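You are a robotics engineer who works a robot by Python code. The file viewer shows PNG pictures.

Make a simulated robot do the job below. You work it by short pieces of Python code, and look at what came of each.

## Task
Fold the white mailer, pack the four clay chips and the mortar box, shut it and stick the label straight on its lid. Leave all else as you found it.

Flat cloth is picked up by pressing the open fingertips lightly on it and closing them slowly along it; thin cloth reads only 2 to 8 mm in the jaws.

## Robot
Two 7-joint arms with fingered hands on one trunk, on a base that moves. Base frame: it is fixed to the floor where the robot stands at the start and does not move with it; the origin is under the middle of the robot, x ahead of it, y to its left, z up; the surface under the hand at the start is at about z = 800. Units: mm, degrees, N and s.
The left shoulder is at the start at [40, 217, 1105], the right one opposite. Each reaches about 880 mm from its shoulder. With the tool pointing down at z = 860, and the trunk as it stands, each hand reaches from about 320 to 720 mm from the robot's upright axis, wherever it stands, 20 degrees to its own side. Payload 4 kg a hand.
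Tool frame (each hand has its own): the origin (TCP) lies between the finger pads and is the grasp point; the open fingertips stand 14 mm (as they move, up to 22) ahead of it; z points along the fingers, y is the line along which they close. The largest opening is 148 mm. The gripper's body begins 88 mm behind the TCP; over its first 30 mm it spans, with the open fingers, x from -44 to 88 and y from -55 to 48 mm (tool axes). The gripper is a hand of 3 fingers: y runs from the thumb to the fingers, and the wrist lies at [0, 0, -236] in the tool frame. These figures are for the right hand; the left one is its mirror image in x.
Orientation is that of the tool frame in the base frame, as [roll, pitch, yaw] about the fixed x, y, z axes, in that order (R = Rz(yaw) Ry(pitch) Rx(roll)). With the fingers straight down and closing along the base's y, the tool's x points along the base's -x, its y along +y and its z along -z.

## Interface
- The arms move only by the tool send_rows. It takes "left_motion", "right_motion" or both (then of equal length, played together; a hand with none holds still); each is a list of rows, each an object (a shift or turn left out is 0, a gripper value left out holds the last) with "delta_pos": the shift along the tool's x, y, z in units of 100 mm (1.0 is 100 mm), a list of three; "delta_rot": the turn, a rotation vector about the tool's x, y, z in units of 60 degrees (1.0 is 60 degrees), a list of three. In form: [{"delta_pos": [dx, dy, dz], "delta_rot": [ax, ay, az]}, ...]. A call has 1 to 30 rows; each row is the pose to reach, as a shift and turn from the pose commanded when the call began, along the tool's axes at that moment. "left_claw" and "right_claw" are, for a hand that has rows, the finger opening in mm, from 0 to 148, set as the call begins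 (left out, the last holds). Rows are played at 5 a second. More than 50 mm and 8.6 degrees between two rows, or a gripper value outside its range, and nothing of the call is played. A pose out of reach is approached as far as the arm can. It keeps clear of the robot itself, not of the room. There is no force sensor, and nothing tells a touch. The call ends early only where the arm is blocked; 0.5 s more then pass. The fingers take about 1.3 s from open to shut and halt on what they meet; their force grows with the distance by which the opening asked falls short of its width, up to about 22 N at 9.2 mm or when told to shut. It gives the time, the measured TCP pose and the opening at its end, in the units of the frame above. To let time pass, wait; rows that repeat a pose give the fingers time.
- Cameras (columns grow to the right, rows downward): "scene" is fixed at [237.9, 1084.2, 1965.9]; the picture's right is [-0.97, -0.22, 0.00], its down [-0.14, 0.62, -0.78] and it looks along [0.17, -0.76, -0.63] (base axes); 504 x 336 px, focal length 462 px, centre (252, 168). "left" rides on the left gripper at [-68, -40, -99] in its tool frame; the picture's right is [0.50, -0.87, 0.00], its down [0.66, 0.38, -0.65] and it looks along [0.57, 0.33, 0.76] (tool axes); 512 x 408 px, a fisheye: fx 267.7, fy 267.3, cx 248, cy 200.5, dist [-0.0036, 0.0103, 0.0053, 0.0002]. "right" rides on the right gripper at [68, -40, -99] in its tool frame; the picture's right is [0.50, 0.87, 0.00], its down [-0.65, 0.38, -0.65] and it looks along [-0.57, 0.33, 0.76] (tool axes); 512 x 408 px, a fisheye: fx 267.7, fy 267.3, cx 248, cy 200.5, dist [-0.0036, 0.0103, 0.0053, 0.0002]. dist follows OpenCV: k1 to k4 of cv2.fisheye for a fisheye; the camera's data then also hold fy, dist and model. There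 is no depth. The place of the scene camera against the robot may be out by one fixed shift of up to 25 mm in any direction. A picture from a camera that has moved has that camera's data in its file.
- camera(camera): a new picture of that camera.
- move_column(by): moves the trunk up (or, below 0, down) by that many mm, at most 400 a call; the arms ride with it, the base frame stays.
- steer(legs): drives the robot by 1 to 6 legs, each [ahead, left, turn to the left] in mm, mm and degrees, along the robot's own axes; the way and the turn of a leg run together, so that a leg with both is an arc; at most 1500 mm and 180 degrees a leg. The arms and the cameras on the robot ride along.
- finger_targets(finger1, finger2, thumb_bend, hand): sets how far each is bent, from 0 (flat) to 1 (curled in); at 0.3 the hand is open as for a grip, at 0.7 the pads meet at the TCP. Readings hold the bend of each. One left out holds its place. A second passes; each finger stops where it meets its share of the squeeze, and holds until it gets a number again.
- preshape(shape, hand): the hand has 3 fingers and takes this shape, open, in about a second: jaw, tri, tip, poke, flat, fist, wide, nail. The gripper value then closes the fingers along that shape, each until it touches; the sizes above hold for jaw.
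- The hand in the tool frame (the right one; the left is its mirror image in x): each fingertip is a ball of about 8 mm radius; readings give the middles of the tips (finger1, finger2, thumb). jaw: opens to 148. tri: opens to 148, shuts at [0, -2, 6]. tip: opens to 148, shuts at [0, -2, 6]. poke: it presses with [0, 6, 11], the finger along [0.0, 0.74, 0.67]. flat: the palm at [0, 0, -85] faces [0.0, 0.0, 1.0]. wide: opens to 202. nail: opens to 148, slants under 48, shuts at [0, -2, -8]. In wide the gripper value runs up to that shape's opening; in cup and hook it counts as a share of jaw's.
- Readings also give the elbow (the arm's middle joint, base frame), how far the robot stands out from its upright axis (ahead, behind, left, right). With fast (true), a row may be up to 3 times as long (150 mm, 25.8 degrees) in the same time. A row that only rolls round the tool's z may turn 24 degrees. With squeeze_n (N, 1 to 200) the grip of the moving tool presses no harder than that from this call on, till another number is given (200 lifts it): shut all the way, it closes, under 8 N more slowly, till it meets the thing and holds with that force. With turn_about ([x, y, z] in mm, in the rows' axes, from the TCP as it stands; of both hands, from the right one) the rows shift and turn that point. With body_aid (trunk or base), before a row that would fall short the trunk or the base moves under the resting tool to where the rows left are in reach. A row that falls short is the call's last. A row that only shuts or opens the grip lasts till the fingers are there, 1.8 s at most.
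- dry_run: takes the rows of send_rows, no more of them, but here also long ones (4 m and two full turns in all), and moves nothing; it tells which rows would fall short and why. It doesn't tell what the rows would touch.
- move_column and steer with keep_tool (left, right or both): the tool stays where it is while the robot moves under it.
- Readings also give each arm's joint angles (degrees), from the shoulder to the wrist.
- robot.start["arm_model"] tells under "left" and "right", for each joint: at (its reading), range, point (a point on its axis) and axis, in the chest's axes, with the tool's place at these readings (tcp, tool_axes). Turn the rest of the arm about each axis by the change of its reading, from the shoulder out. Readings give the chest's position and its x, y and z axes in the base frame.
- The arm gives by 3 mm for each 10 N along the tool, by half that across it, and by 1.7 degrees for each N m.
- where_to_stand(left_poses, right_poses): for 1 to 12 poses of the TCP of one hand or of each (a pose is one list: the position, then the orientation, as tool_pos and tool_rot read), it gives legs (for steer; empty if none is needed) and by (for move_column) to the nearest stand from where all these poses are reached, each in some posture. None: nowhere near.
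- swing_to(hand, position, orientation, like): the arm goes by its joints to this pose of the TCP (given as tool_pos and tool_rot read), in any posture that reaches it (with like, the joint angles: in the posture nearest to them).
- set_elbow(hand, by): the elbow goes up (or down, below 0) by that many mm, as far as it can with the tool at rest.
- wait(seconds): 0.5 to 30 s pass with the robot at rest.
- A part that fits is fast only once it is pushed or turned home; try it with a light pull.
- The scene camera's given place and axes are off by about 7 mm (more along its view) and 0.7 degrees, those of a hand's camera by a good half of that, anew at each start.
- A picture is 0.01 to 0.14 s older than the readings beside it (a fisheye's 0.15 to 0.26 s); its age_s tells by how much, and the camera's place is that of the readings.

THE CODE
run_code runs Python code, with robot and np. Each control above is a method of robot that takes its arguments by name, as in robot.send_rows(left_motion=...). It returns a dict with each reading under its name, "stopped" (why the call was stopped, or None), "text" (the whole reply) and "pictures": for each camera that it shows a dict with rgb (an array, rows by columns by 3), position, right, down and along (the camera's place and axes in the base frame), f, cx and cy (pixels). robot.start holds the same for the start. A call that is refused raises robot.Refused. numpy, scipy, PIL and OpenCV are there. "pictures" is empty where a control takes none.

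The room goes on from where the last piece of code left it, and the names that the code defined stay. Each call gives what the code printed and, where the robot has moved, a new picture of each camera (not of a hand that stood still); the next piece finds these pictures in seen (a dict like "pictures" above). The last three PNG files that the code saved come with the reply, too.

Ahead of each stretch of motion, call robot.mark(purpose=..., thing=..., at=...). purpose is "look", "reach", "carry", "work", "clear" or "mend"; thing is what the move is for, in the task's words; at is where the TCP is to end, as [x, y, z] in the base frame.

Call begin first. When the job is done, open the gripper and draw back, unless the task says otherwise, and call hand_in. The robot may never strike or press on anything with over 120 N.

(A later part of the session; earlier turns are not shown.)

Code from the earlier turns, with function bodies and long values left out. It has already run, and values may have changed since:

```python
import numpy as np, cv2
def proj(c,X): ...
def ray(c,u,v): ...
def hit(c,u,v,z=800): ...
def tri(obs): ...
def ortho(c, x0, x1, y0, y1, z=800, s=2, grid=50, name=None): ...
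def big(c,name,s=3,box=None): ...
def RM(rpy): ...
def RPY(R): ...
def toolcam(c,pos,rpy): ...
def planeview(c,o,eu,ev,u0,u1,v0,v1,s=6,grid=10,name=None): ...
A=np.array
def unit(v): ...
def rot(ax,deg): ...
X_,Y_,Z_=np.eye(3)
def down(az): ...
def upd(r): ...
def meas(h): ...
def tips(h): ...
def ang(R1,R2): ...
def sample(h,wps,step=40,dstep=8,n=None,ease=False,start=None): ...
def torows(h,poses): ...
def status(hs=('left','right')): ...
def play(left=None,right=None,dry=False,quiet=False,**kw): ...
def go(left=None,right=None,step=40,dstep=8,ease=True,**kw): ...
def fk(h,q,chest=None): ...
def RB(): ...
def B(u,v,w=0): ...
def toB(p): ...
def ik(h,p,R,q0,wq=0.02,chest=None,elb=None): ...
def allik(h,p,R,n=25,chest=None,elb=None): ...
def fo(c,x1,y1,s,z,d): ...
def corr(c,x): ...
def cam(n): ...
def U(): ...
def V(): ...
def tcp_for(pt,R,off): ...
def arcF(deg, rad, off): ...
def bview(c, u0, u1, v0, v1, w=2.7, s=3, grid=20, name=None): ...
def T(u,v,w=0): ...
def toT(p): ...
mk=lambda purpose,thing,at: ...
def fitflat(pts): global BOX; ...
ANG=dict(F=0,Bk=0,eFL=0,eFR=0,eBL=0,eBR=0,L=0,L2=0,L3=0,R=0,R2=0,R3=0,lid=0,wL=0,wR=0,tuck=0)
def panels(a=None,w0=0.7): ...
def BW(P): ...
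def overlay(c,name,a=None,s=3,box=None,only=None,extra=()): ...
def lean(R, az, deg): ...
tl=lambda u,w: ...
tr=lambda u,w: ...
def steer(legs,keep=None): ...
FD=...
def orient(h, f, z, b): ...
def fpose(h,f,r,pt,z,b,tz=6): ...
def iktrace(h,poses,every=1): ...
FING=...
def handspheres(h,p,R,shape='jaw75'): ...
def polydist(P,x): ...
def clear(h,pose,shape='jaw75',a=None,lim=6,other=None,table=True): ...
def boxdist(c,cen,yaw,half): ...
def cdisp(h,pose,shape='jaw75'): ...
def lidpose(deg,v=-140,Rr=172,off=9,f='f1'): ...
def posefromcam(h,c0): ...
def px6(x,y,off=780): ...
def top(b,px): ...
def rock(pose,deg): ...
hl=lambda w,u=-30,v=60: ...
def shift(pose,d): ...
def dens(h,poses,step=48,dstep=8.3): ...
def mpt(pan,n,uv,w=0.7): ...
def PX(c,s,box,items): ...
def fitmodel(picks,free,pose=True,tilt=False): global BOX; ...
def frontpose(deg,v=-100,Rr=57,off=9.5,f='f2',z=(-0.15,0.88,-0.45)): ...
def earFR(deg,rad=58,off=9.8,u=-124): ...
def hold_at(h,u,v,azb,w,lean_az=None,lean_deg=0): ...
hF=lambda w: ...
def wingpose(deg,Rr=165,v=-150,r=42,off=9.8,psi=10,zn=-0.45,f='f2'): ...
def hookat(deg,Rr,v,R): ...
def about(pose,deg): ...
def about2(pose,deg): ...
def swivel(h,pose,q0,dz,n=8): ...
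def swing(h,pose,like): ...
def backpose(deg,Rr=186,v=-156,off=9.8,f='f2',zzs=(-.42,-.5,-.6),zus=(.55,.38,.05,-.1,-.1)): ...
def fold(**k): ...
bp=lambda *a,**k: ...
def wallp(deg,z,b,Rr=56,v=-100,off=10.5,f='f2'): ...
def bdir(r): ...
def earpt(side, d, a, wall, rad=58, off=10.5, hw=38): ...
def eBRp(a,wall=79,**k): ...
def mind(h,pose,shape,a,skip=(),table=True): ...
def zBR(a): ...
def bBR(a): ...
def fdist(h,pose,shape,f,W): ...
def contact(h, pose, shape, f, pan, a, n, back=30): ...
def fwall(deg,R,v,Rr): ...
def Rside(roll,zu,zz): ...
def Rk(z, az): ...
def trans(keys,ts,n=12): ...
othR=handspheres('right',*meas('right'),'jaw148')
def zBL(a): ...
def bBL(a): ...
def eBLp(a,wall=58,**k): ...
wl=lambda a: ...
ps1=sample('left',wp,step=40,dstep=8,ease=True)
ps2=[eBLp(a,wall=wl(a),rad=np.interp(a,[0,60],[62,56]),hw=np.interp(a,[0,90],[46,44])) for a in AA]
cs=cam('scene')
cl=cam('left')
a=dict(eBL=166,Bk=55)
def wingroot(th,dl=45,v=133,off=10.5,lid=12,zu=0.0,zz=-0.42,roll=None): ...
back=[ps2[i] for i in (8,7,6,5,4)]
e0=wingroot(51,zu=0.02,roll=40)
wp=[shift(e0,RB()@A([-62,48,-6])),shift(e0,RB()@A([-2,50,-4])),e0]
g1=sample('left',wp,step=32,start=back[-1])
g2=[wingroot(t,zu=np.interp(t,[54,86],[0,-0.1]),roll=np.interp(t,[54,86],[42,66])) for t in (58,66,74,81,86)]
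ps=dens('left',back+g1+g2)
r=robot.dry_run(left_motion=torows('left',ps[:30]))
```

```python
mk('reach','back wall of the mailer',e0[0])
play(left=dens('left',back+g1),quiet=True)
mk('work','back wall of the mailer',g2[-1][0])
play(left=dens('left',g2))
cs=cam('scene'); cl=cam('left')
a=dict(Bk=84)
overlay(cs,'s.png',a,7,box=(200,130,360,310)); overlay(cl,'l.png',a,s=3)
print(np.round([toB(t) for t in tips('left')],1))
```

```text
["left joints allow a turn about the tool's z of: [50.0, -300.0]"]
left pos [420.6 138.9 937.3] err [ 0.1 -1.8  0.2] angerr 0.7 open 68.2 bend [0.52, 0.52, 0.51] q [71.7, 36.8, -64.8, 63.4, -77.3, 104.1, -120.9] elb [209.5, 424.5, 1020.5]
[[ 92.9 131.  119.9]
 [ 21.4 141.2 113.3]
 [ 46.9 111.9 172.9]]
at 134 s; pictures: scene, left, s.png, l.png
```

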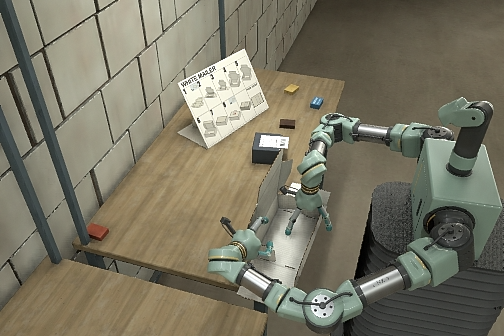

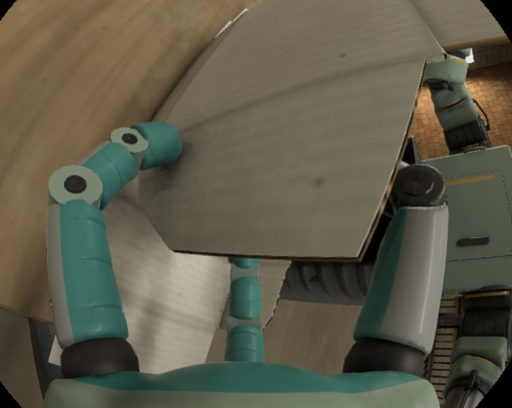

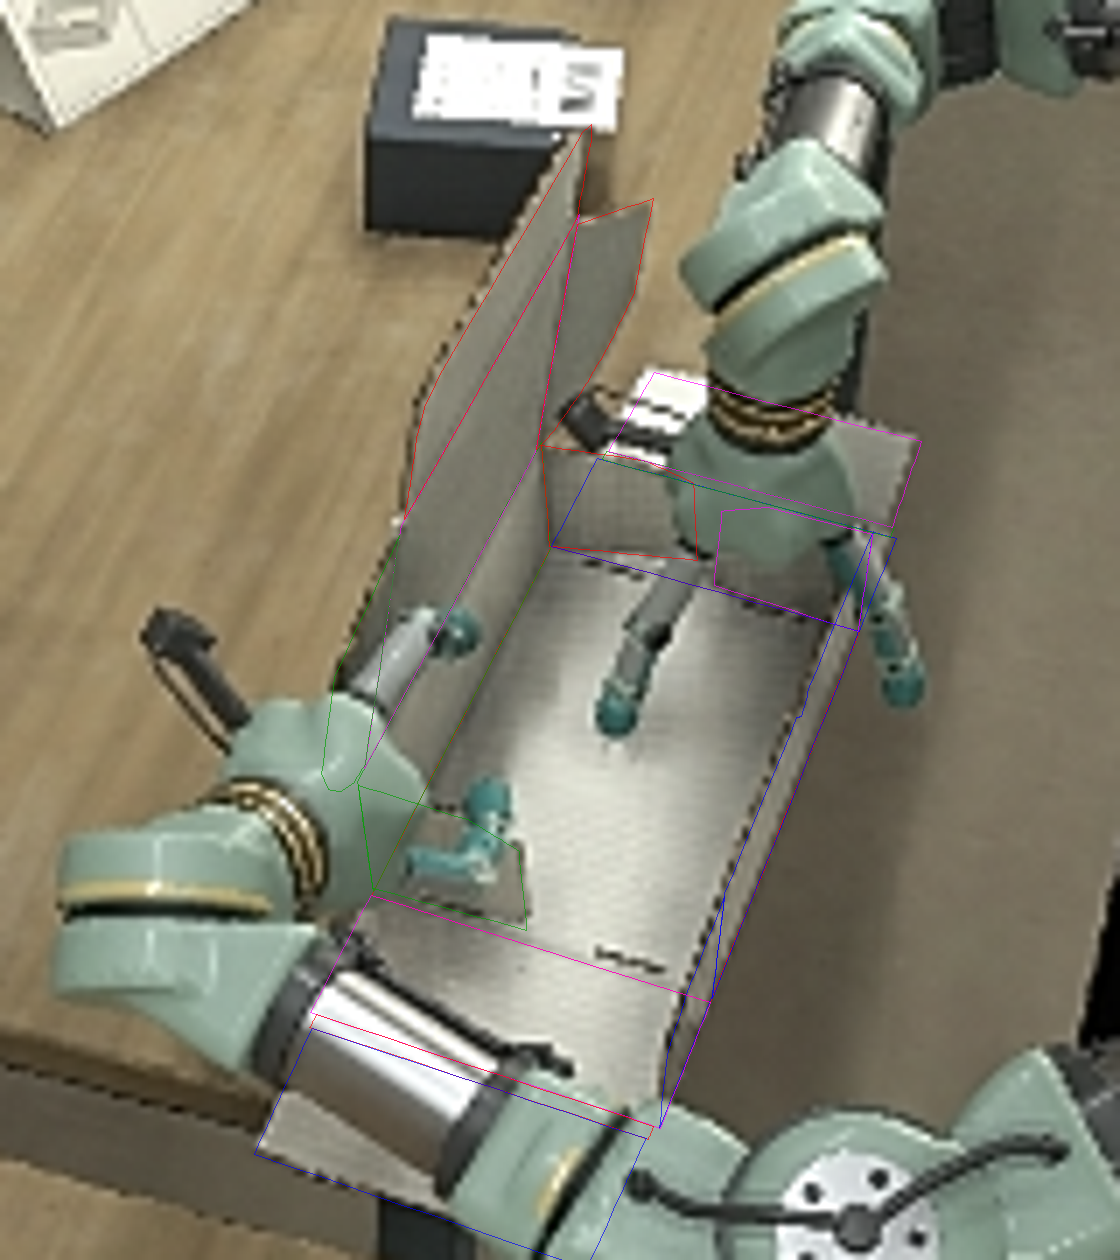

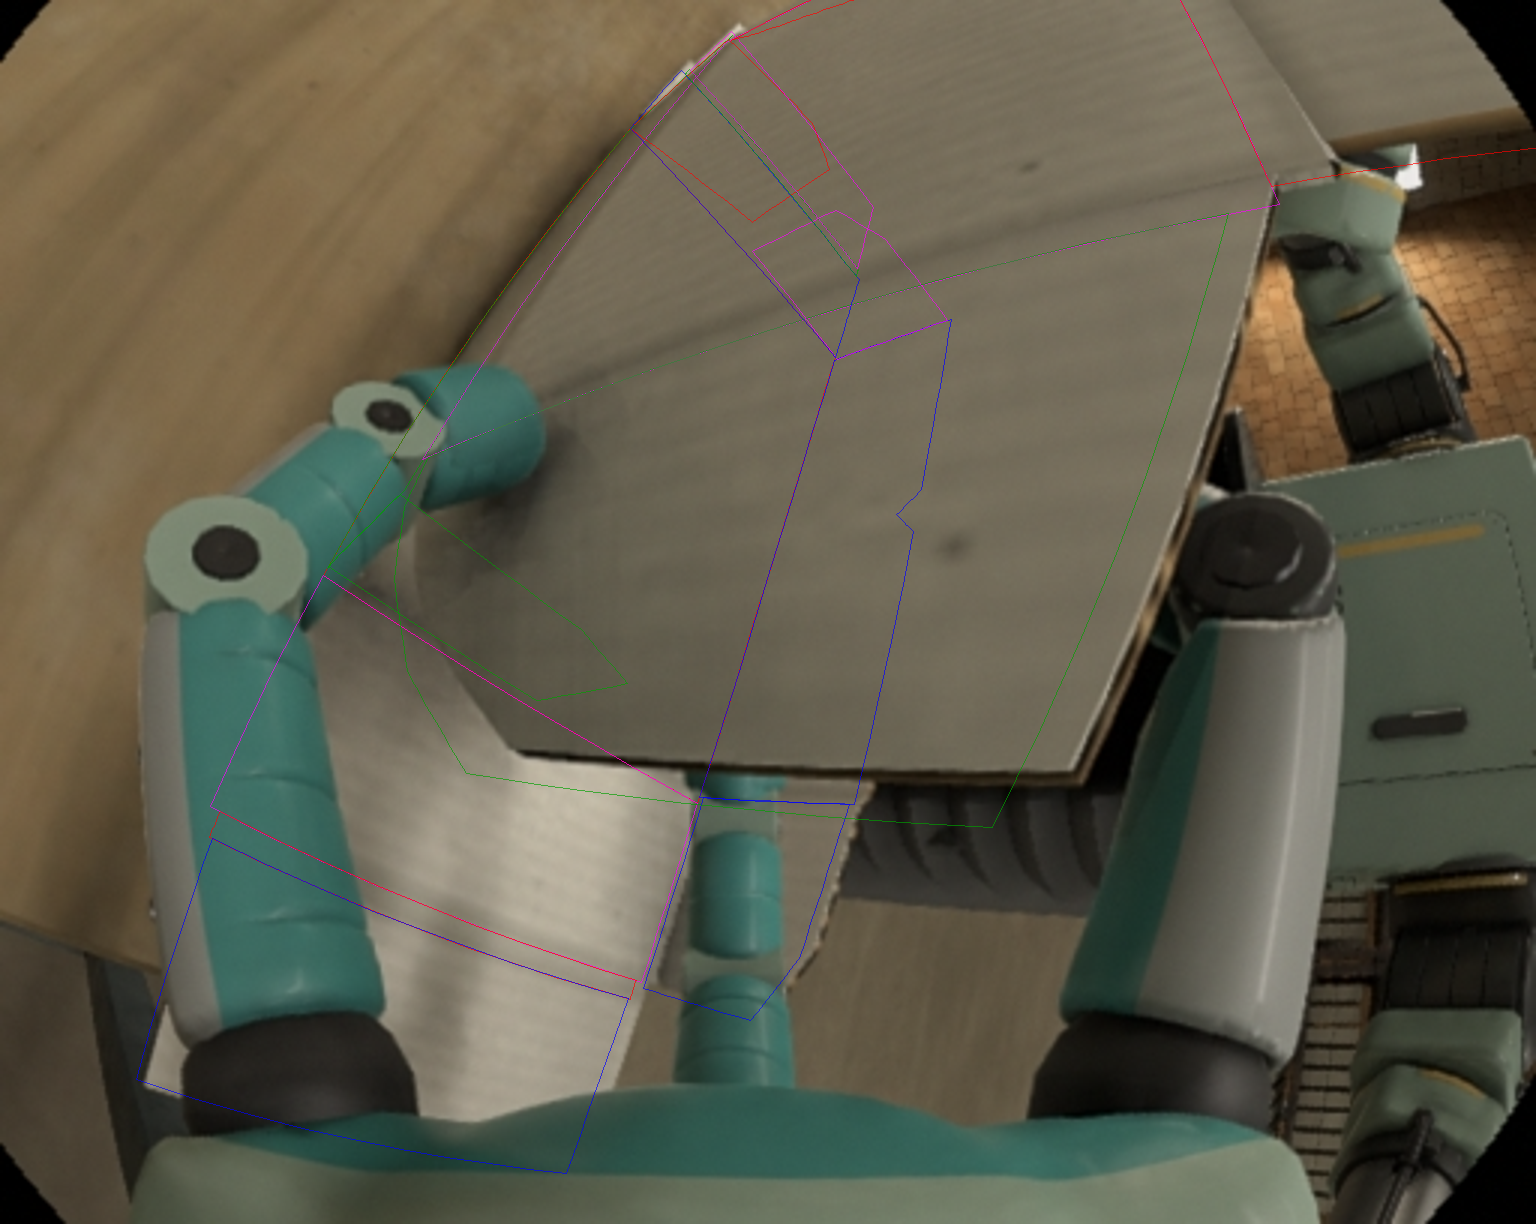

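```python
ANG.update(Bk=77,wL=6)
def zFL(a):
    zu=np.interp(a,[0,45,90,135,165],[0.03,-0.03,-0.12,-0.24,-0.3]); zz=np.interp(a,[0,45,90,135,165],[-0.45,-0.52,-0.58,-0.64,-0.66]); return (zu,-np.sqrt(1-zu**2-zz**2),zz)
def bFL(a):
    r=np.radians(np.interp(a,[0,90,165],[52,45,42])); return (-np.sin(r),0,-np.cos(r))
def eFLp(a,wall=89.5,**k): return fpose('left','f2',41.5,earpt(1,-1,a,wall,**k),zFL(a),bFL(a),tz=6)
b1=[wingroot(t,zu=-0.07,roll=r_) for t,r_ in ((80,63),(73,61))]
w4=eFLp(-12,rad=62,hw=42)
wp=[shift(b1[-1],RB()@A([-4,66,8])),(B(10,222,112),w4[1]),shift(w4,RB()@A([0,42,18])),w4]
g1=sample('left',wp,step=38,start=b1[-1],ease=True)
for p in b1+g1: print(np.round(toB(p[0])),clear('left',p,'jaw75',lim=10,other=othR))
AF=(5,22,42,62,82,102,120,136,150,162,172)
g2=[eFLp(a,rad=np.interp(a,[0,60],[61,56]),hw=42) for a in AF]
for a,p in zip(AF,g2): print(a,np.round(toB(p[0])),clear('left',p,'jaw75',{'eFL':a},lim=10,other=othR))
ps=dens('left',b1+g1+g2); print(len(ps)); iktrace('left',ps,3)
r=robot.dry_run(left_motion=torows('left',ps[:30])); print(r['text'][:600])
```

```text
[ 66. 134. 137.] f1tip/wL:0 f12/wL:3
[ 81. 133. 134.] th0/wL:1 th1/wL:7
[ 80. 153. 137.] th0/wL:7 th1/wL:7
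[ 78. 188. 141.] th1/wL:8 th2/wL:9
[ 57. 206. 133.] 
[ 27. 216. 120.] 
[ -4. 221. 107.] 
[-37. 220.  96.] 
[-69. 219.  86.] 
[-72. 189.  72.] 
[-72. 177.  67.] 
5 [-54. 179.  67.] f2tip/eFL:4 f22/eFL:6
22 [-36. 175.  67.] f2tip/eFL:4 f22/eFL:8
42 [-19. 164.  67.] f2tip/eFL:4 f22/eFL:8
62 [ -5. 147.  67.] f2tip/eFL:4 f22/eFL:9
82 [  4. 127.  67.] cam/wL:-7 f1tip/eBL:-6 f12/eBL:-2 f2tip/eFL:3 f22/eFL:8
102 [  6. 105.  66.] cam/wL:-9 f11/eBL:-8 f12/eBL:-5 f2tip/eFL:2 f22/eFL:7
120 [ 2. 85. 65.] f11/eBL:-8 cam/wL:-6 cam/lid:-4 f10/eBL:-3 f2tip/eFL:2 f22/eFL:5
136 [-6. 69. 64.] cam/lid:0 f2tip/eFL:1 f22/eFL:4 f10/eBL:4 cam/wL:7
150 [-16.  58.  64.] f2tip/eFL:0 f22/eFL:2 cam/lid:9
162 [-27.  50.  63.] f2tip/eFL:-0 f22/eFL:1 f21/eFL:7
172 [-36.  45.  63.] f2tip/eFL:-1 f22/eFL:-0 f21/eFL:2 f21/F:6 f2tip/F:7 f22/F:7
22
0 e0.0 [  72.6   34.6  -65.5   58.9  -77.8  104.3 -119.4] elb [ 213.8  413.8 1022.8] wr [ 82.8 346.8 235.7]
3 e0.1 [  77.6   33.   -71.    42.4  -80.8  118.2 -133.8] elb [ 224.9  403.6 1045.6] wr [ 94.1 400.9 239.9]
6 e0.0 [  64.    52.6  -62.4   75.   -74.    98.  -118.6] elb [ 132.5  502.6 1011.1] wr [-11.  431.8 213.4]
9 e0.0 [  52.9   60.7  -60.    94.6  -69.1   82.7 -110.6] elb [ 77.8 534.  995.4] wr [-78.6 399.7 178.2]
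12 e0.0 [  58.    54.1  -62.9   87.8  -73.6   86.3 -111.4] elb [115.7 508.3 991.6] wr [-36.5 381.  181.2]
15 e0.0 [  66.9   42.5  -69.    79.3  -81.2   92.6 -113.1] elb [ 177.5  454.8 1001.9] wr [ 28.1 319.7 201. ]
18 e0.0 [  71.5   34.6  -74.2   79.9  -86.    96.  -110.7] elb [ 211.6  412.4 1012.4] wr [ 51.1 240.9 215.3]
21 e0.0 [  71.4   34.   -75.2   86.6  -87.3   95.3 -106.8] elb [ 213.2  409.1 1011. ] wr [ 34.9 207.6 218.9]
every row is in reach
left fingertips at the last pose, as now bent (base frame): [[354.0, 54.0, 846.0], [293.0, 94.0, 844.0], [299.0, 41.0, 892.0]]
at 134 s; pictures: scene
```

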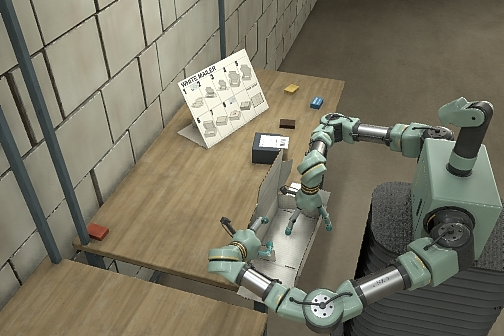

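```python
def zFL(a):
    zu=np.interp(a,[0,45,90,135,165],[0.05,0.0,-0.12,-0.3,-0.4]); zz=np.interp(a,[0,45,90,135,165],[-0.5,-0.52,-0.55,-0.58,-0.58]); return (zu,-np.sqrt(1-zu**2-zz**2),zz)
def bFL(a):
    r=np.radians(np.interp(a,[0,90,165],[18,2,5])); return (-np.sin(r),0,-np.cos(r))
b1=[wingroot(t,zu=-0.08,roll=r_) for t,r_ in ((81,66),(76,66))]
w4=eFLp(-12,rad=62,hw=44)
wp=[shift(b1[-1],RB()@A([-6,70,6])),(B(5,220,118),eFLp(0)[1]),shift(w4,RB()@A([0,42,18])),w4]
g1=sample('left',wp,step=38,start=b1[-1],ease=True)
for p in b1+g1: print(np.round(toB(p[0])),clear('left',p,'jaw75',lim=10,other=othR))
g2=[eFLp(a,rad=np.interp(a,[0,60],[61,56]),hw=44) for a in AF]
for a,p in zip(AF,g2): print(a,np.round(toB(p[0])),clear('left',p,'jaw75',{'eFL':a},lim=10,other=othR))
ps=dens('left',b1+g1+g2); print(len(ps)); iktrace('left',ps,4)
r=robot.dry_run(left_motion=torows('left',ps[:30])); print(r['text'][:600])
```

```text
[ 64. 135. 136.] f1tip/wL:-2 f12/wL:1
[ 74. 135. 133.] f1tip/wL:8
[ 72. 156. 135.] f1tip/wL:9
[ 69. 192. 138.] 
[ 58. 207. 136.] 
[ 42. 211. 131.] 
[ 27. 215. 126.] 
[ 12. 218. 120.] 
[-15. 218. 114.] 
[-50. 214. 107.] 
[-86. 210. 100.] 
[-90. 181.  87.] 
[-90. 168.  81.] 
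5 [-73. 170.  82.] f2tip/eFL:3 f22/eFL:4
22 [-58. 166.  82.] f2tip/eFL:3 f22/eFL:5
42 [-43. 156.  83.] f2tip/eFL:3 f22/eFL:7
62 [-33. 141.  83.] f2tip/eFL:3 f22/eFL:8
82 [-28. 123.  83.] f2tip/eFL:3 f22/eFL:8
102 [-27. 103.  83.] f2tip/eFL:3 f22/eFL:8
120 [-31.  85.  83.] f2tip/eFL:3 f22/eFL:8
136 [-40.  71.  82.] f2tip/eFL:3 f22/eFL:7
150 [-50.  60.  82.] f2tip/eFL:3 f22/eFL:7
162 [-61.  54.  82.] f2tip/eFL:2 f22/eFL:6
172 [-70.  50.  82.] f2tip/eFL:2 f22/eFL:5 f2tip/F:9
24
0 e0.0 [  72.6   34.7  -65.6   58.8  -78.   105.1 -122.8] elb [ 213.4  414.3 1022.6] wr [ 82.4 347.8 234.6]
4 e0.0 [  75.8   38.   -69.7   49.2  -80.7  116.4 -140.9] elb [ 206.8  431.2 1040.6] wr [ 72.6 418.6 239.1]
8 e0.0 [  63.    55.1  -59.7   82.   -76.6   94.8 -145.4] elb [ 120.3  513.  1014. ] wr [-26.8 421.6 231.9]
12 e0.0 [  51.5   62.9  -57.6  104.9  -72.6   76.5 -133.2] elb [ 65.7 541.9 999.8] wr [-102.   371.3  199.1]
16 e0.0 [  60.9   50.3  -62.2   91.1  -79.2   87.6 -150.5] elb [136.6 492.5 993.8] wr [-22.1 340.4 208.3]
20 e0.0 [  68.8   37.5  -70.3   85.4  -84.4   99.3 -164.5] elb [ 198.2  428.7 1003.7] wr [ 31.5 248.7 219. ]
23 e0.0 [  69.2   35.9  -72.1   89.2  -84.7  101.4 -165.4] elb [ 204.   419.5 1002.7] wr [ 24.3 217.2 218.7]
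every row is in reach
left fingertips at the last pose, as now bent (base frame): [[305.0, 41.0, 894.0], [293.0, 95.0, 846.0], [246.0, 84.0, 899.0]]
at 134 s; pictures: scene
```

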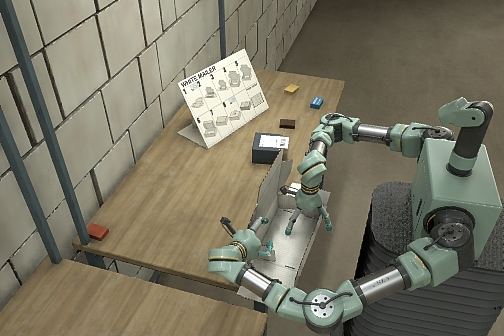

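```python
mk('reach','left front ear of the mailer',w4[0])
play(left=dens('left',b1+g1))
cs=cam('scene'); cl=cam('left')
overlay(cs,'s.png',None,7,box=(200,130,360,310)); overlay(cl,'l.png',None,s=3)
print(np.round([toB(t) for t in tips('left')],1))
```

```text
["left joints allow a turn about the tool's z of: [40.0, -310.0]"]
left pos [284.5 197.9 880.1] err [ 0.5  1.9 -1.1] angerr 0.4 open 68.2 bend [0.52, 0.52, 0.51] q [49.9, 63.5, -55.8, 105.7, -72.7, 76.4, -133.3] elb [62.0, 542.5, 998.6]
[[ -48.6  163.4   82.8]
 [-105.4  182.    44.1]
 [-115.7  147.2  105.3]]
at 137 s; pictures: scene, left, s.png, l.png
```

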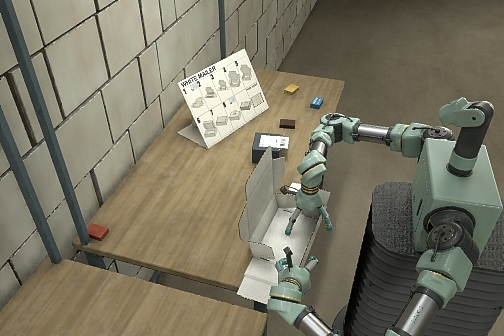

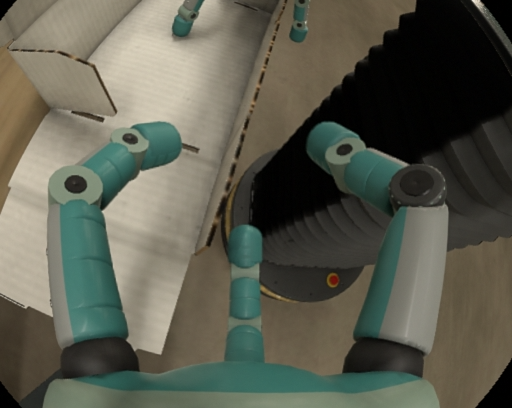

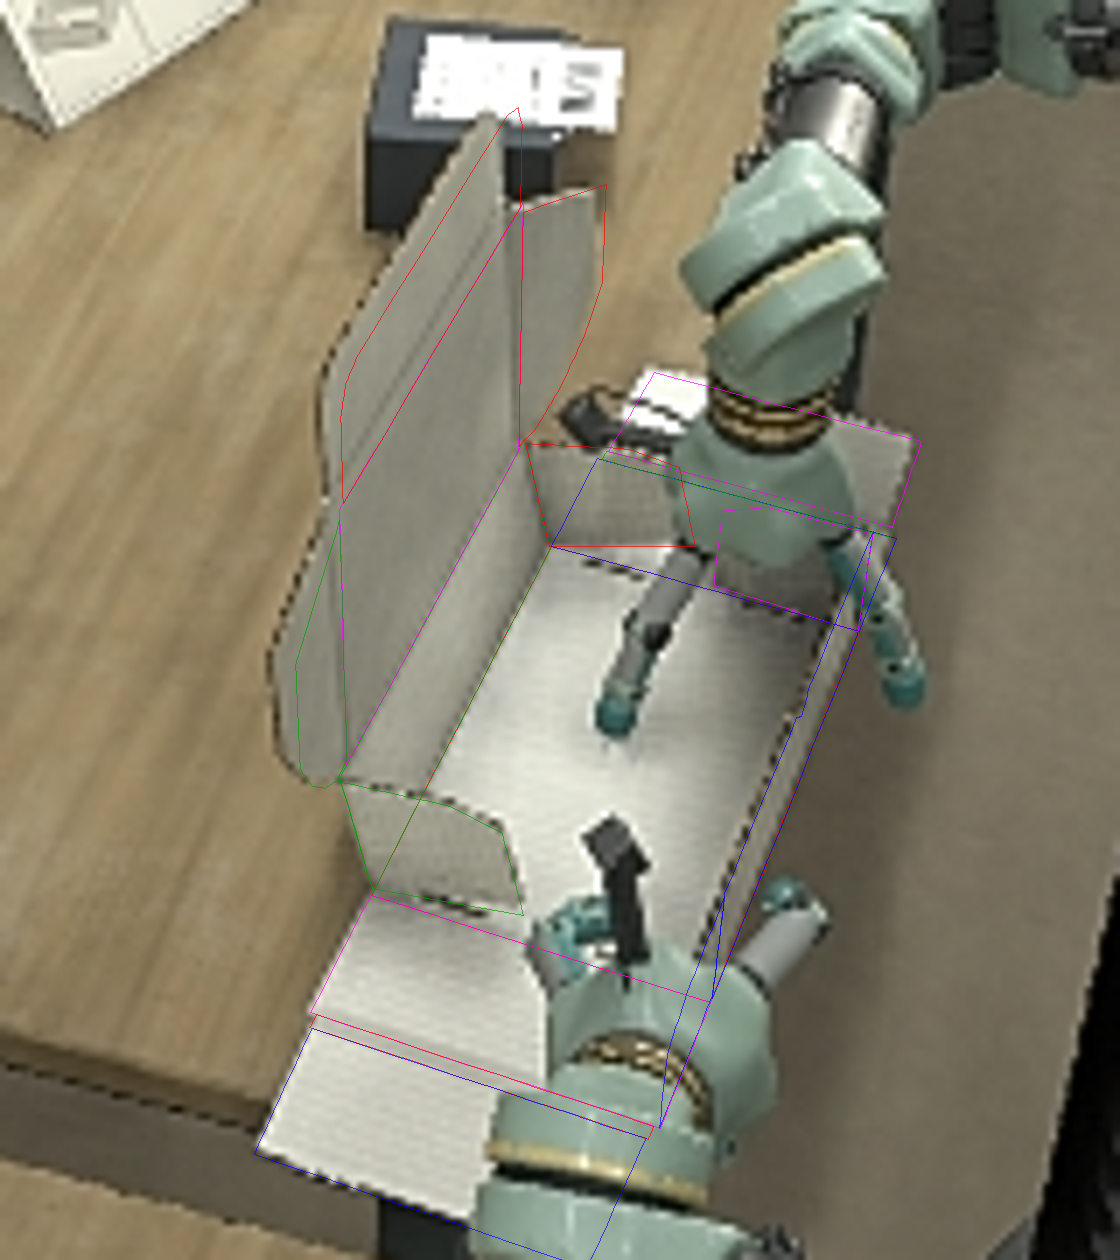

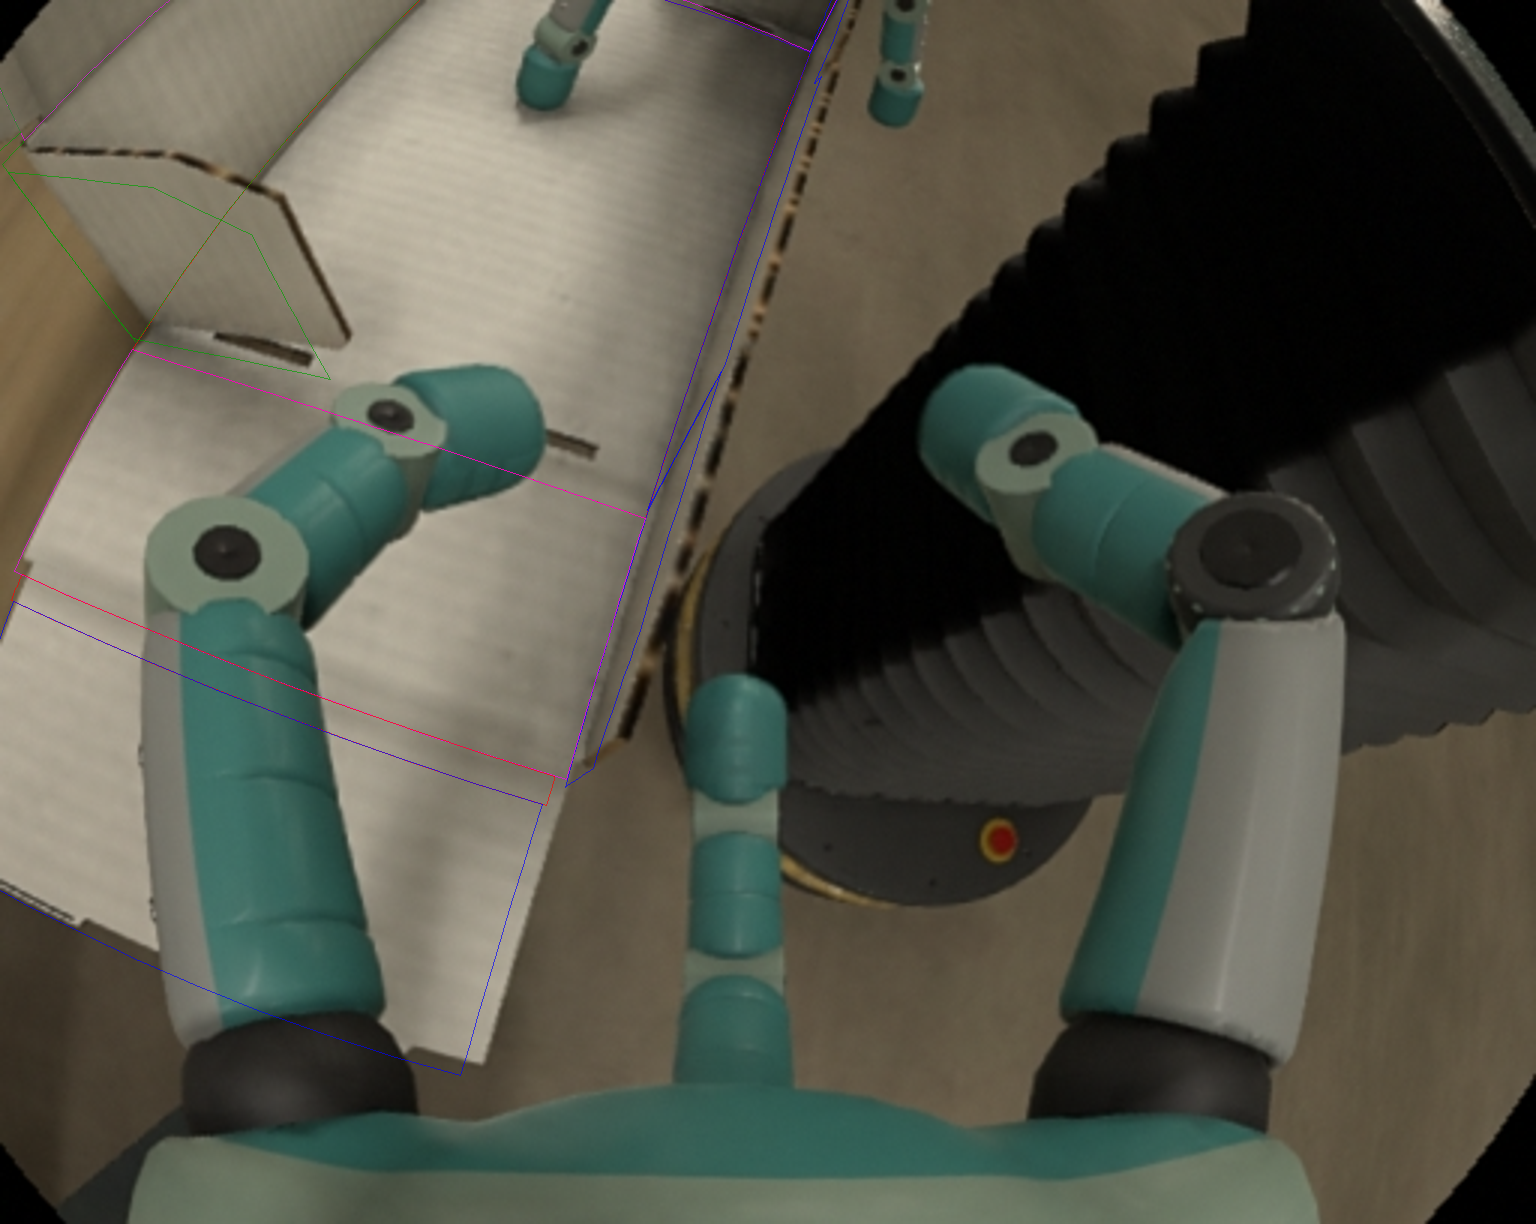

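```python
ANG.update(Bk=76,lid=11,eBL=91,wL=2)
mk('work','left front ear of the mailer',g2[-1][0])
play(left=dens('left',g2))
cs=cam('scene'); cl=cam('left'); cr=cam('right')
a=dict(eFL=170)
overlay(cs,'s.png',a,7,box=(200,130,360,310)); overlay(cl,'l.png',a,s=3); overlay(cr,'r.png',a,s=2)
print(np.round([toB(t) for t in tips('left')],1))
```

```text
["left joints allow a turn about the tool's z of: [0.0, -340.0]"]
left pos [284.8  78.2 883.2] err [0.1 1.6 1.2] angerr 0.4 open 67.9 bend [0.52, 0.52, 0.51] q [67.8, 36.6, -69.8, 91.1, -85.8, 101.6, -164.3] elb [202.7, 420.2, 995.2]
[[ -44.2   20.    93.5]
 [ -64.3   69.8   45.2]
 [-109.1   52.    99.6]]
at 139 s; pictures: scene, left, s.png, l.png, r.png
```

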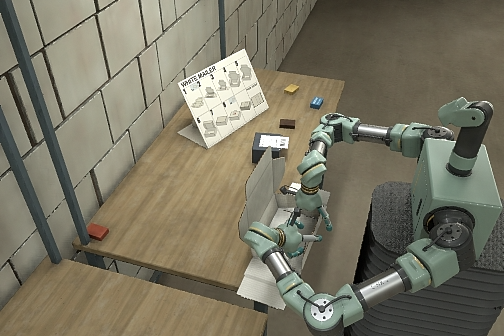

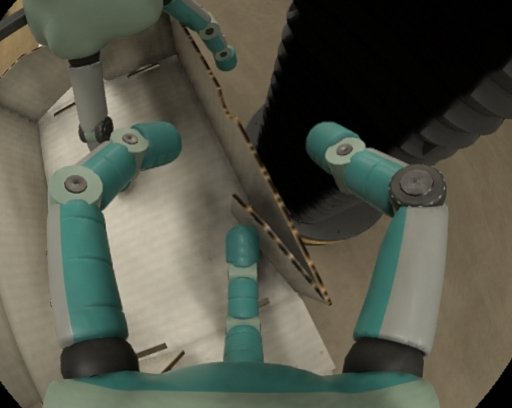

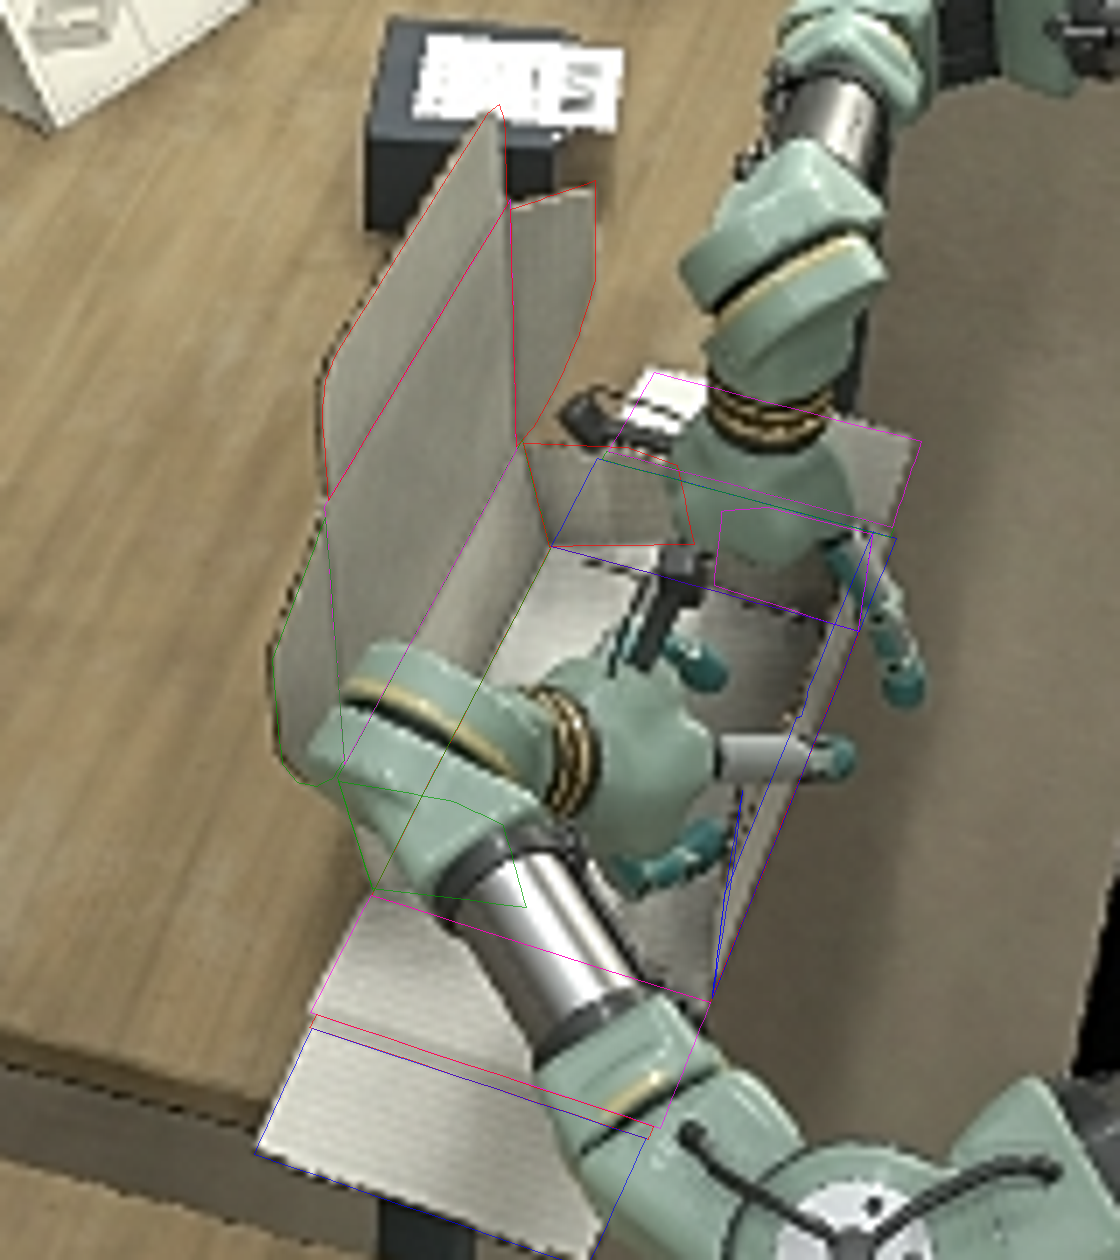

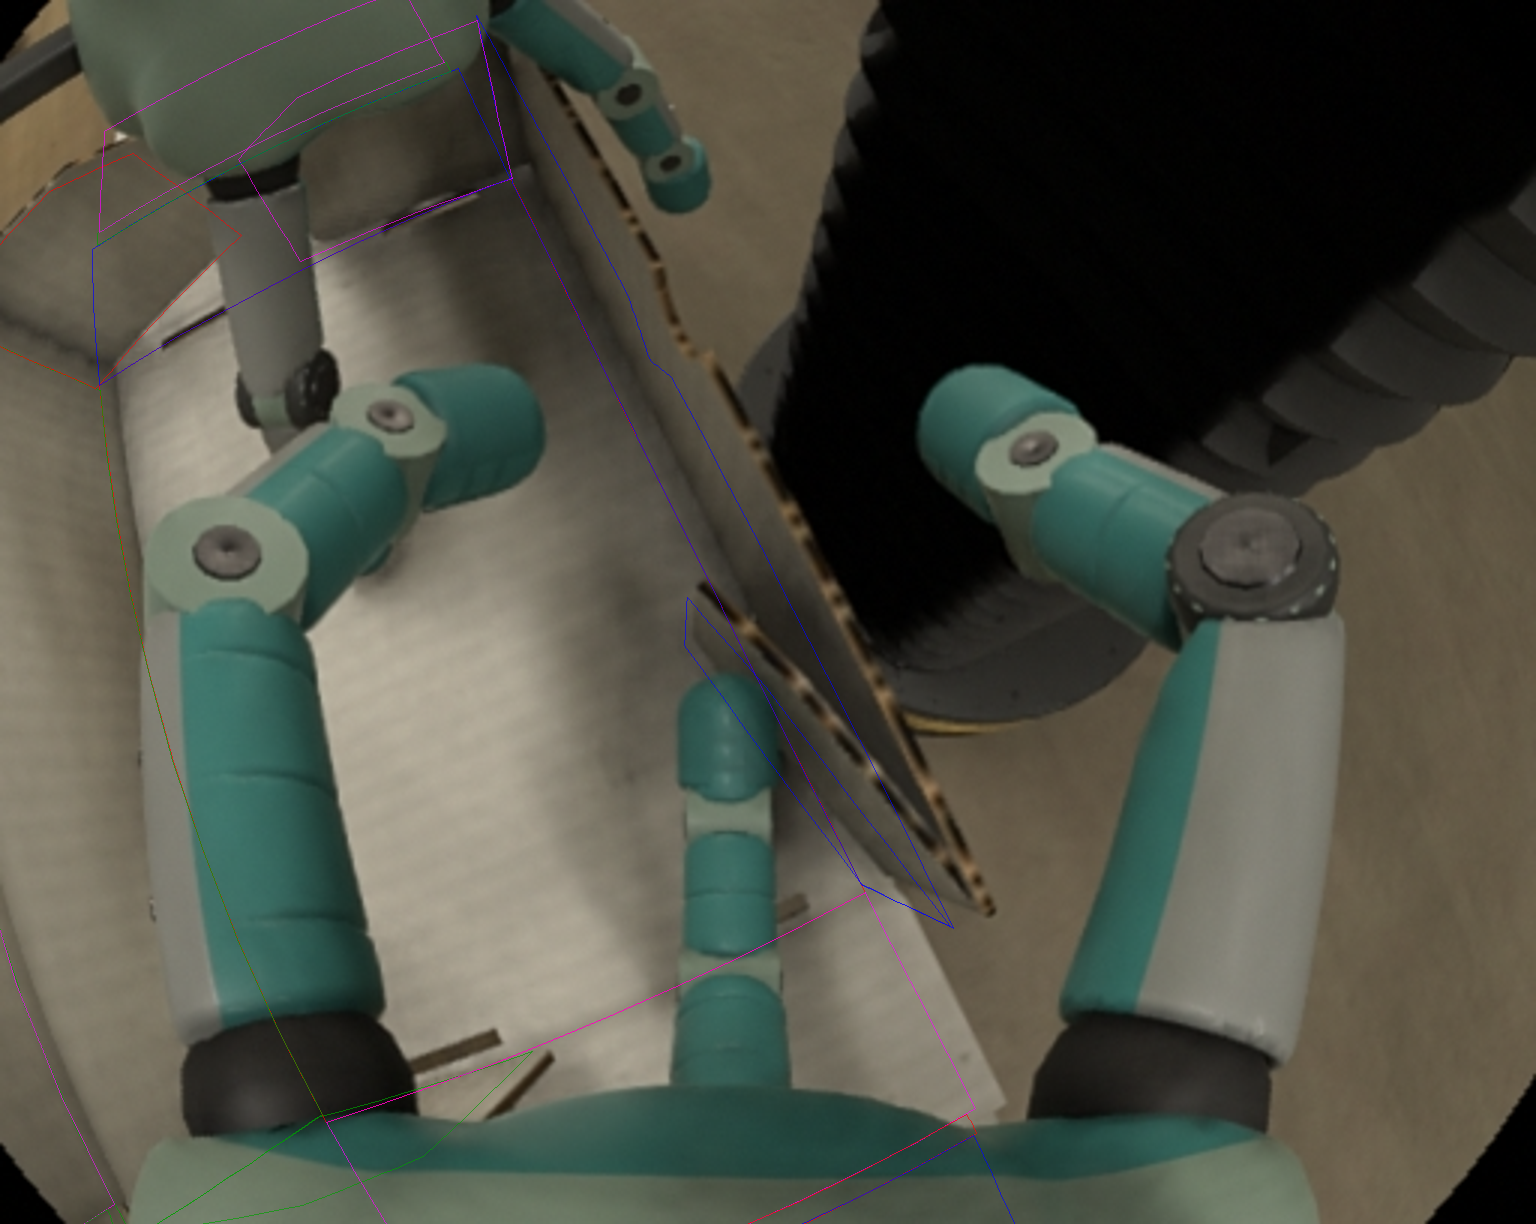

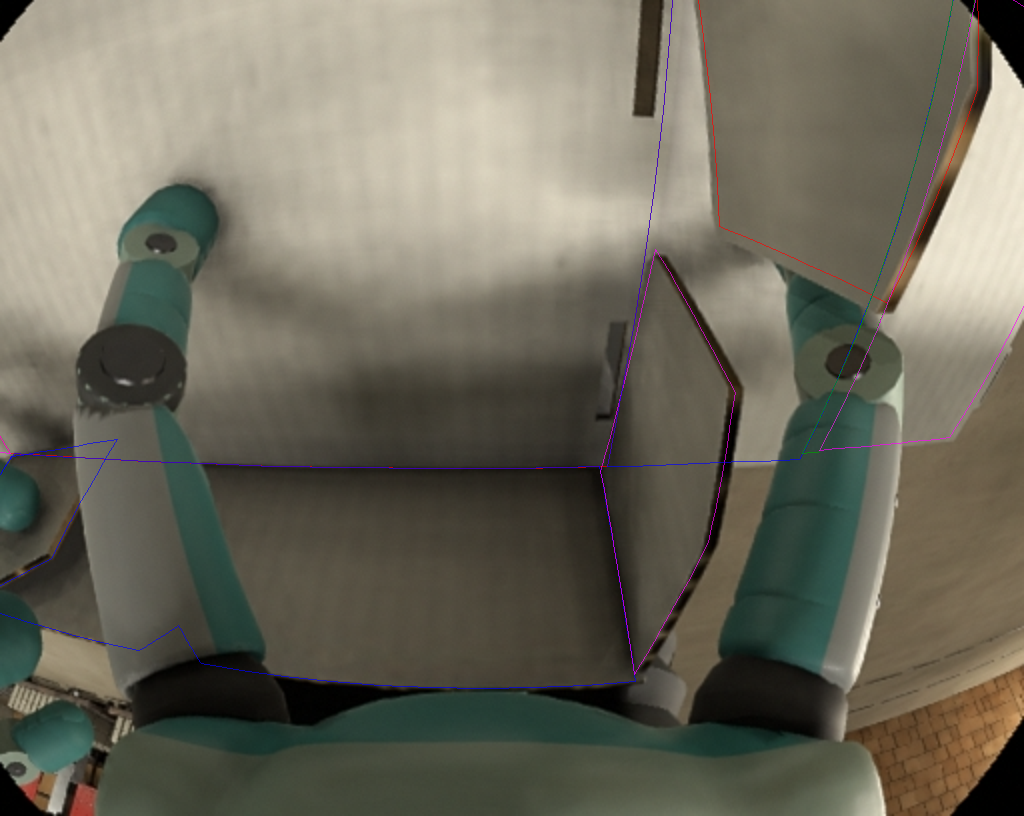

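```python
def jaw(o):
    k='jaw%d'%round(o)
    if k not in FING:
        ks=[(0,'shut'),(75,'jaw75'),(118,'jaw118'),(148,'jaw148')]
        M=A([FING[n] for _,n in ks],float)
        FING[k]=[tuple(np.interp(o,[x for x,_ in ks],M[:,i,j]) for j in range(2)) for i in range(4)]
    return k
rj=lambda o: 8+0.497*o
ANG.update(eFL=87,L=1)
def sideR(h,pitch,zu=0.0,f='f2'):
    s=1 if h=='left' else -1; p=np.radians(pitch); c=np.sqrt(1-zu**2)
    return orient(h,f,(zu,-s*c*np.cos(p),-c*np.sin(p)),(0,s*np.sin(p),-np.cos(p)))
def Opose(h,pt,R,o,f='f2'): return (B(*pt)-R@(unit(FD[h][f])*rj(o)+Z_*6),R)
def liftp(h,phi,rad,u,pitch,zu,o=96,off=10.5):
    s=1 if h=='left' else -1; a=np.radians(phi)
    return Opose(h,(u,s*(125+rad*np.cos(a)+off*np.sin(a)),0.7+rad*np.sin(a)-off*np.cos(a)),sideR(h,pitch,zu),o)
LIFT=[(-1.5,132,-62,24,0.33),(12,131,-58,24,0.28),(27,127,-48,22,0.2),(42,121,-35,19,0.12),(57,112,-20,15,0.05),(71,100,-8,11,0),(82,84,-2,8,0),(87,66,0,8,0),(88,50,0,9,0)]
LP=[liftp('left',*x) for x in LIFT]
for x,p in zip(LIFT,LP): print(x[0],np.round(toB(p[0])),clear('left',p,jaw(96),{'L':max(x[0],0)},lim=10,other=othR))
def wrapp(h,psi,s_=50,wO=48,u=0,vO=135.5,off=10.0,L2=None):
    sg=1 if h=='left' else -1; ps_=np.radians(psi); l2=np.radians(psi/2 if L2 is None else L2)
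    H=A([125-7.0*np.sin(l2),73.2+7.0*np.cos(l2)]); I=H+s_*A([-np.sin(ps_),np.cos(ps_)])+off*A([np.cos(ps_),np.sin(ps_)])
    O_=A([vO,wO]); d=O_-I; r=np.linalg.norm(d)/1.5; pitch=np.degrees(np.arctan2(d[0],-d[1])); o=(r-8)/0.497
    return Opose(h,(u,sg*vO,wO),sideR(h,pitch),o),o,pitch
for psi,wO in [(20,48),(35,48),(50,47),(70,44),(90,40),(110,38),(130,36),(150,33),(165,29),(180,26)]:
    p,o,pt=wrapp('left',psi,wO=wO); print(psi,'open %.0f pitch %.0f'%(o,pt),np.round(toB(p[0])),clear('left',p,jaw(o),{'L':90,'L2':psi/2,'L3':psi/2,'eFL':90},lim=7,other=othR))
back=[g2[i] for i in (8,7,6,5,4)]
pre=shift(LP[0],RB()@A([-12,42,0]))
out=sample('left',[(B(-45,190,105),sideR('left',30,0.05)),(B(-75,268,80),LP[0][1]),pre],start=back[-1],step=40,ease=True)
for p in out: print(np.round(toB(p[0])),clear('left',p,jaw(96),lim=12,other=othR), np.round(toT(p[0]+p[1]@(unit(FD['left']['f2'])*66-Z_*44))))
ps=dens('left',back+out+LP); print(len(ps)); iktrace('left',ps,3)
r=robot.dry_run(left_motion=torows('left',ps[:30])); print(r['text'][:400])
```

```text
-1.5 [-64. 239.  40.] f21/L3:1 f22/L3:2 f2tip/L3:4
12 [-60. 238.  71.] f2tip/L3:1 f22/L3:1 f21/L3:3
27 [-49. 228. 103.] f2tip/L3:1 f22/L3:3 f21/L3:9
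42 [-36. 209. 128.] f2tip/L3:1 f22/L3:4
57 [-20. 186. 144.] f2tip/L3:1 f22/L3:5
71 [ -8. 163. 148.] f2tip/L3:1 f22/L3:6
82 [ -2. 145. 138.] f2tip/L3:1 f2tip/L2:2 f22/L3:6 f2tip/L:6 f22/L2:7 f12/L3:8 th2/L3:8 f1tip/L3:9 thtip/L3:9 f22/L:10
87 [  0. 137. 122.] f12/L3:-9 th2/L3:-9 f1tip/L3:-4 thtip/L3:-4 f2tip/L:1 f2tip/L2:3 f22/L:6 f22/L2:7 f2tip/L3:8 f2tip/eFL:8
88 [ -0. 134. 106.] f12/L3:-9 th2/L3:-9 f1tip/L3:-4 thtip/L3:-4 f2tip/L:1 f2tip/eFL:3 f22/L:6 f22/eFL:7 th1/L3:10 f11/L3:10
20 open 98 pitch 13 [ -0. 128. 104.] f1tip/L3:1 thtip/L3:1 f2tip/L:1 f2tip/eFL:5 f12/L3:5 th2/L3:5 f22/L:6
35 open 98 pitch 23 [  0. 119. 103.] f1tip/L3:0 thtip/L3:0 f2tip/L:1 f2tip/eFL:4 f12/L3:5 th2/L3:5 f22/L:6
50 open 98 pitch 32 [  0. 110.  98.] f1tip/L3:0 thtip/L3:0 f2tip/L:1 f2tip/eFL:4 f12/L3:5 th2/L3:5 f22/L:5
70 open 97 pitch 43 [  0. 101.  89.] f1tip/L3:0 thtip/L3:0 f2tip/L:1 f2tip/eFL:5 f12/L3:5 th2/L3:5 f22/L:5
90 open 93 pitch 54 [ 0. 95. 77.] f1tip/L3:0 thtip/L3:0 f2tip/L:1 f12/L3:4 th2/L3:4 f2tip/eFL:4 f22/L:5
110 open 83 pitch 65 [ 0. 94. 64.] f1tip/L3:0 thtip/L3:0 f2tip/L:1 f12/L3:4 th2/L3:4 f2tip/eFL:4 f22/L:5
130 open 69 pitch 76 [ 0. 96. 52.] f1tip/L3:0 thtip/L3:0 f2tip/L:1 f12/L3:4 th2/L3:4 f22/L:4 f2tip/eFL:4
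150 open 52 pitch 86 [ -0. 102.  41.] f1tip/L3:0 thtip/L3:0 f2tip/L:1 f12/L3:3 th2/L3:3 f22/L:4 f2tip/eFL:4
165 open 38 pitch 91 [  0. 109.  35.] f1tip/L3:0 thtip/L3:0 f2tip/L:1 f12/L3:3 th2/L3:3 f22/L:4 f2tip/eFL:4
180 open 21 pitch 96 [  0. 117.  30.] f1tip/L3:0 thtip/L3:0 f2tip/L:1 f12/L3:2 th2/L3:2 f1tip/eBL:4 f22/L:4 f2tip/eFL:5 thtip/eFL:5 f12/eBL:6
[-32. 142.  89.]  [-262.  237.   57.]
[-40. 173.  99.]  [-271.  268.   65.]
[-50. 203. 101.]  [-282.  298.   64.]
[-62. 233.  91.]  [-296.  327.   51.]
[-73. 264.  81.]  [-309.  356.   39.]
[-76. 277.  53.] f2tip/L3:10 [-311.  369.    9.]
[-76. 281.  40.]  [-311.  373.   -3.]
21
0 e0.0 [  68.3   36.1  -69.8   86.2  -86.   101.8 -165.5] elb [ 202.3  420.6 1000.3] wr [ 32.3 233.8 218.9]
3 e0.0 [  64.4   42.8  -64.5   87.   -83.8   94.6 -160.1] elb [172.8 456.2 993.6] wr [ 12.7 294.5 214.5]
6 e0.0 [  58.4   55.   -57.5   92.5  -77.8   88.3 -158.5] elb [112.9 512.6 998.3] wr [-43.2 375.1 220.2]
9 e0.1 [  33.5   70.2  -40.9   96.6  -61.6   72.4 -169. ] elb [  5.9 564.5 998.9] wr [-147.3  467.3  173.8]
12 e0.0 [  16.3   50.1   -9.3   96.3  -92.1   89.6 -163.3] elb [  4.2 504.4 884.9] wr [-141.7  442.5  130.5]
15 e0.0 [  37.9   46.8  -20.    88.2  -91.3  105.8 -162.1] elb [ 89.4 486.9 919.5] wr [-64.  430.7 204.7]
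18 e0.0 [  43.2   35.3  -24.3   78.3  -89.   108.8 -165.8] elb [138.  428.6 901.6] wr [ -1.9 378.7 171.3]
20 e0.0 [  41.5   34.   -26.    76.8  -90.4  107.6 -168.7] elb [134.7 421.2 891.1] wr [  0.1 367.3 143.2]
every row is in reach
left fingertips at the last pose, as now bent (base frame): [[401.0, 134.0, 927.0], [367.0, 150.0, 865.0], [329.0, 146.0, 927.0]]
at 139 s; pictures: scene
```

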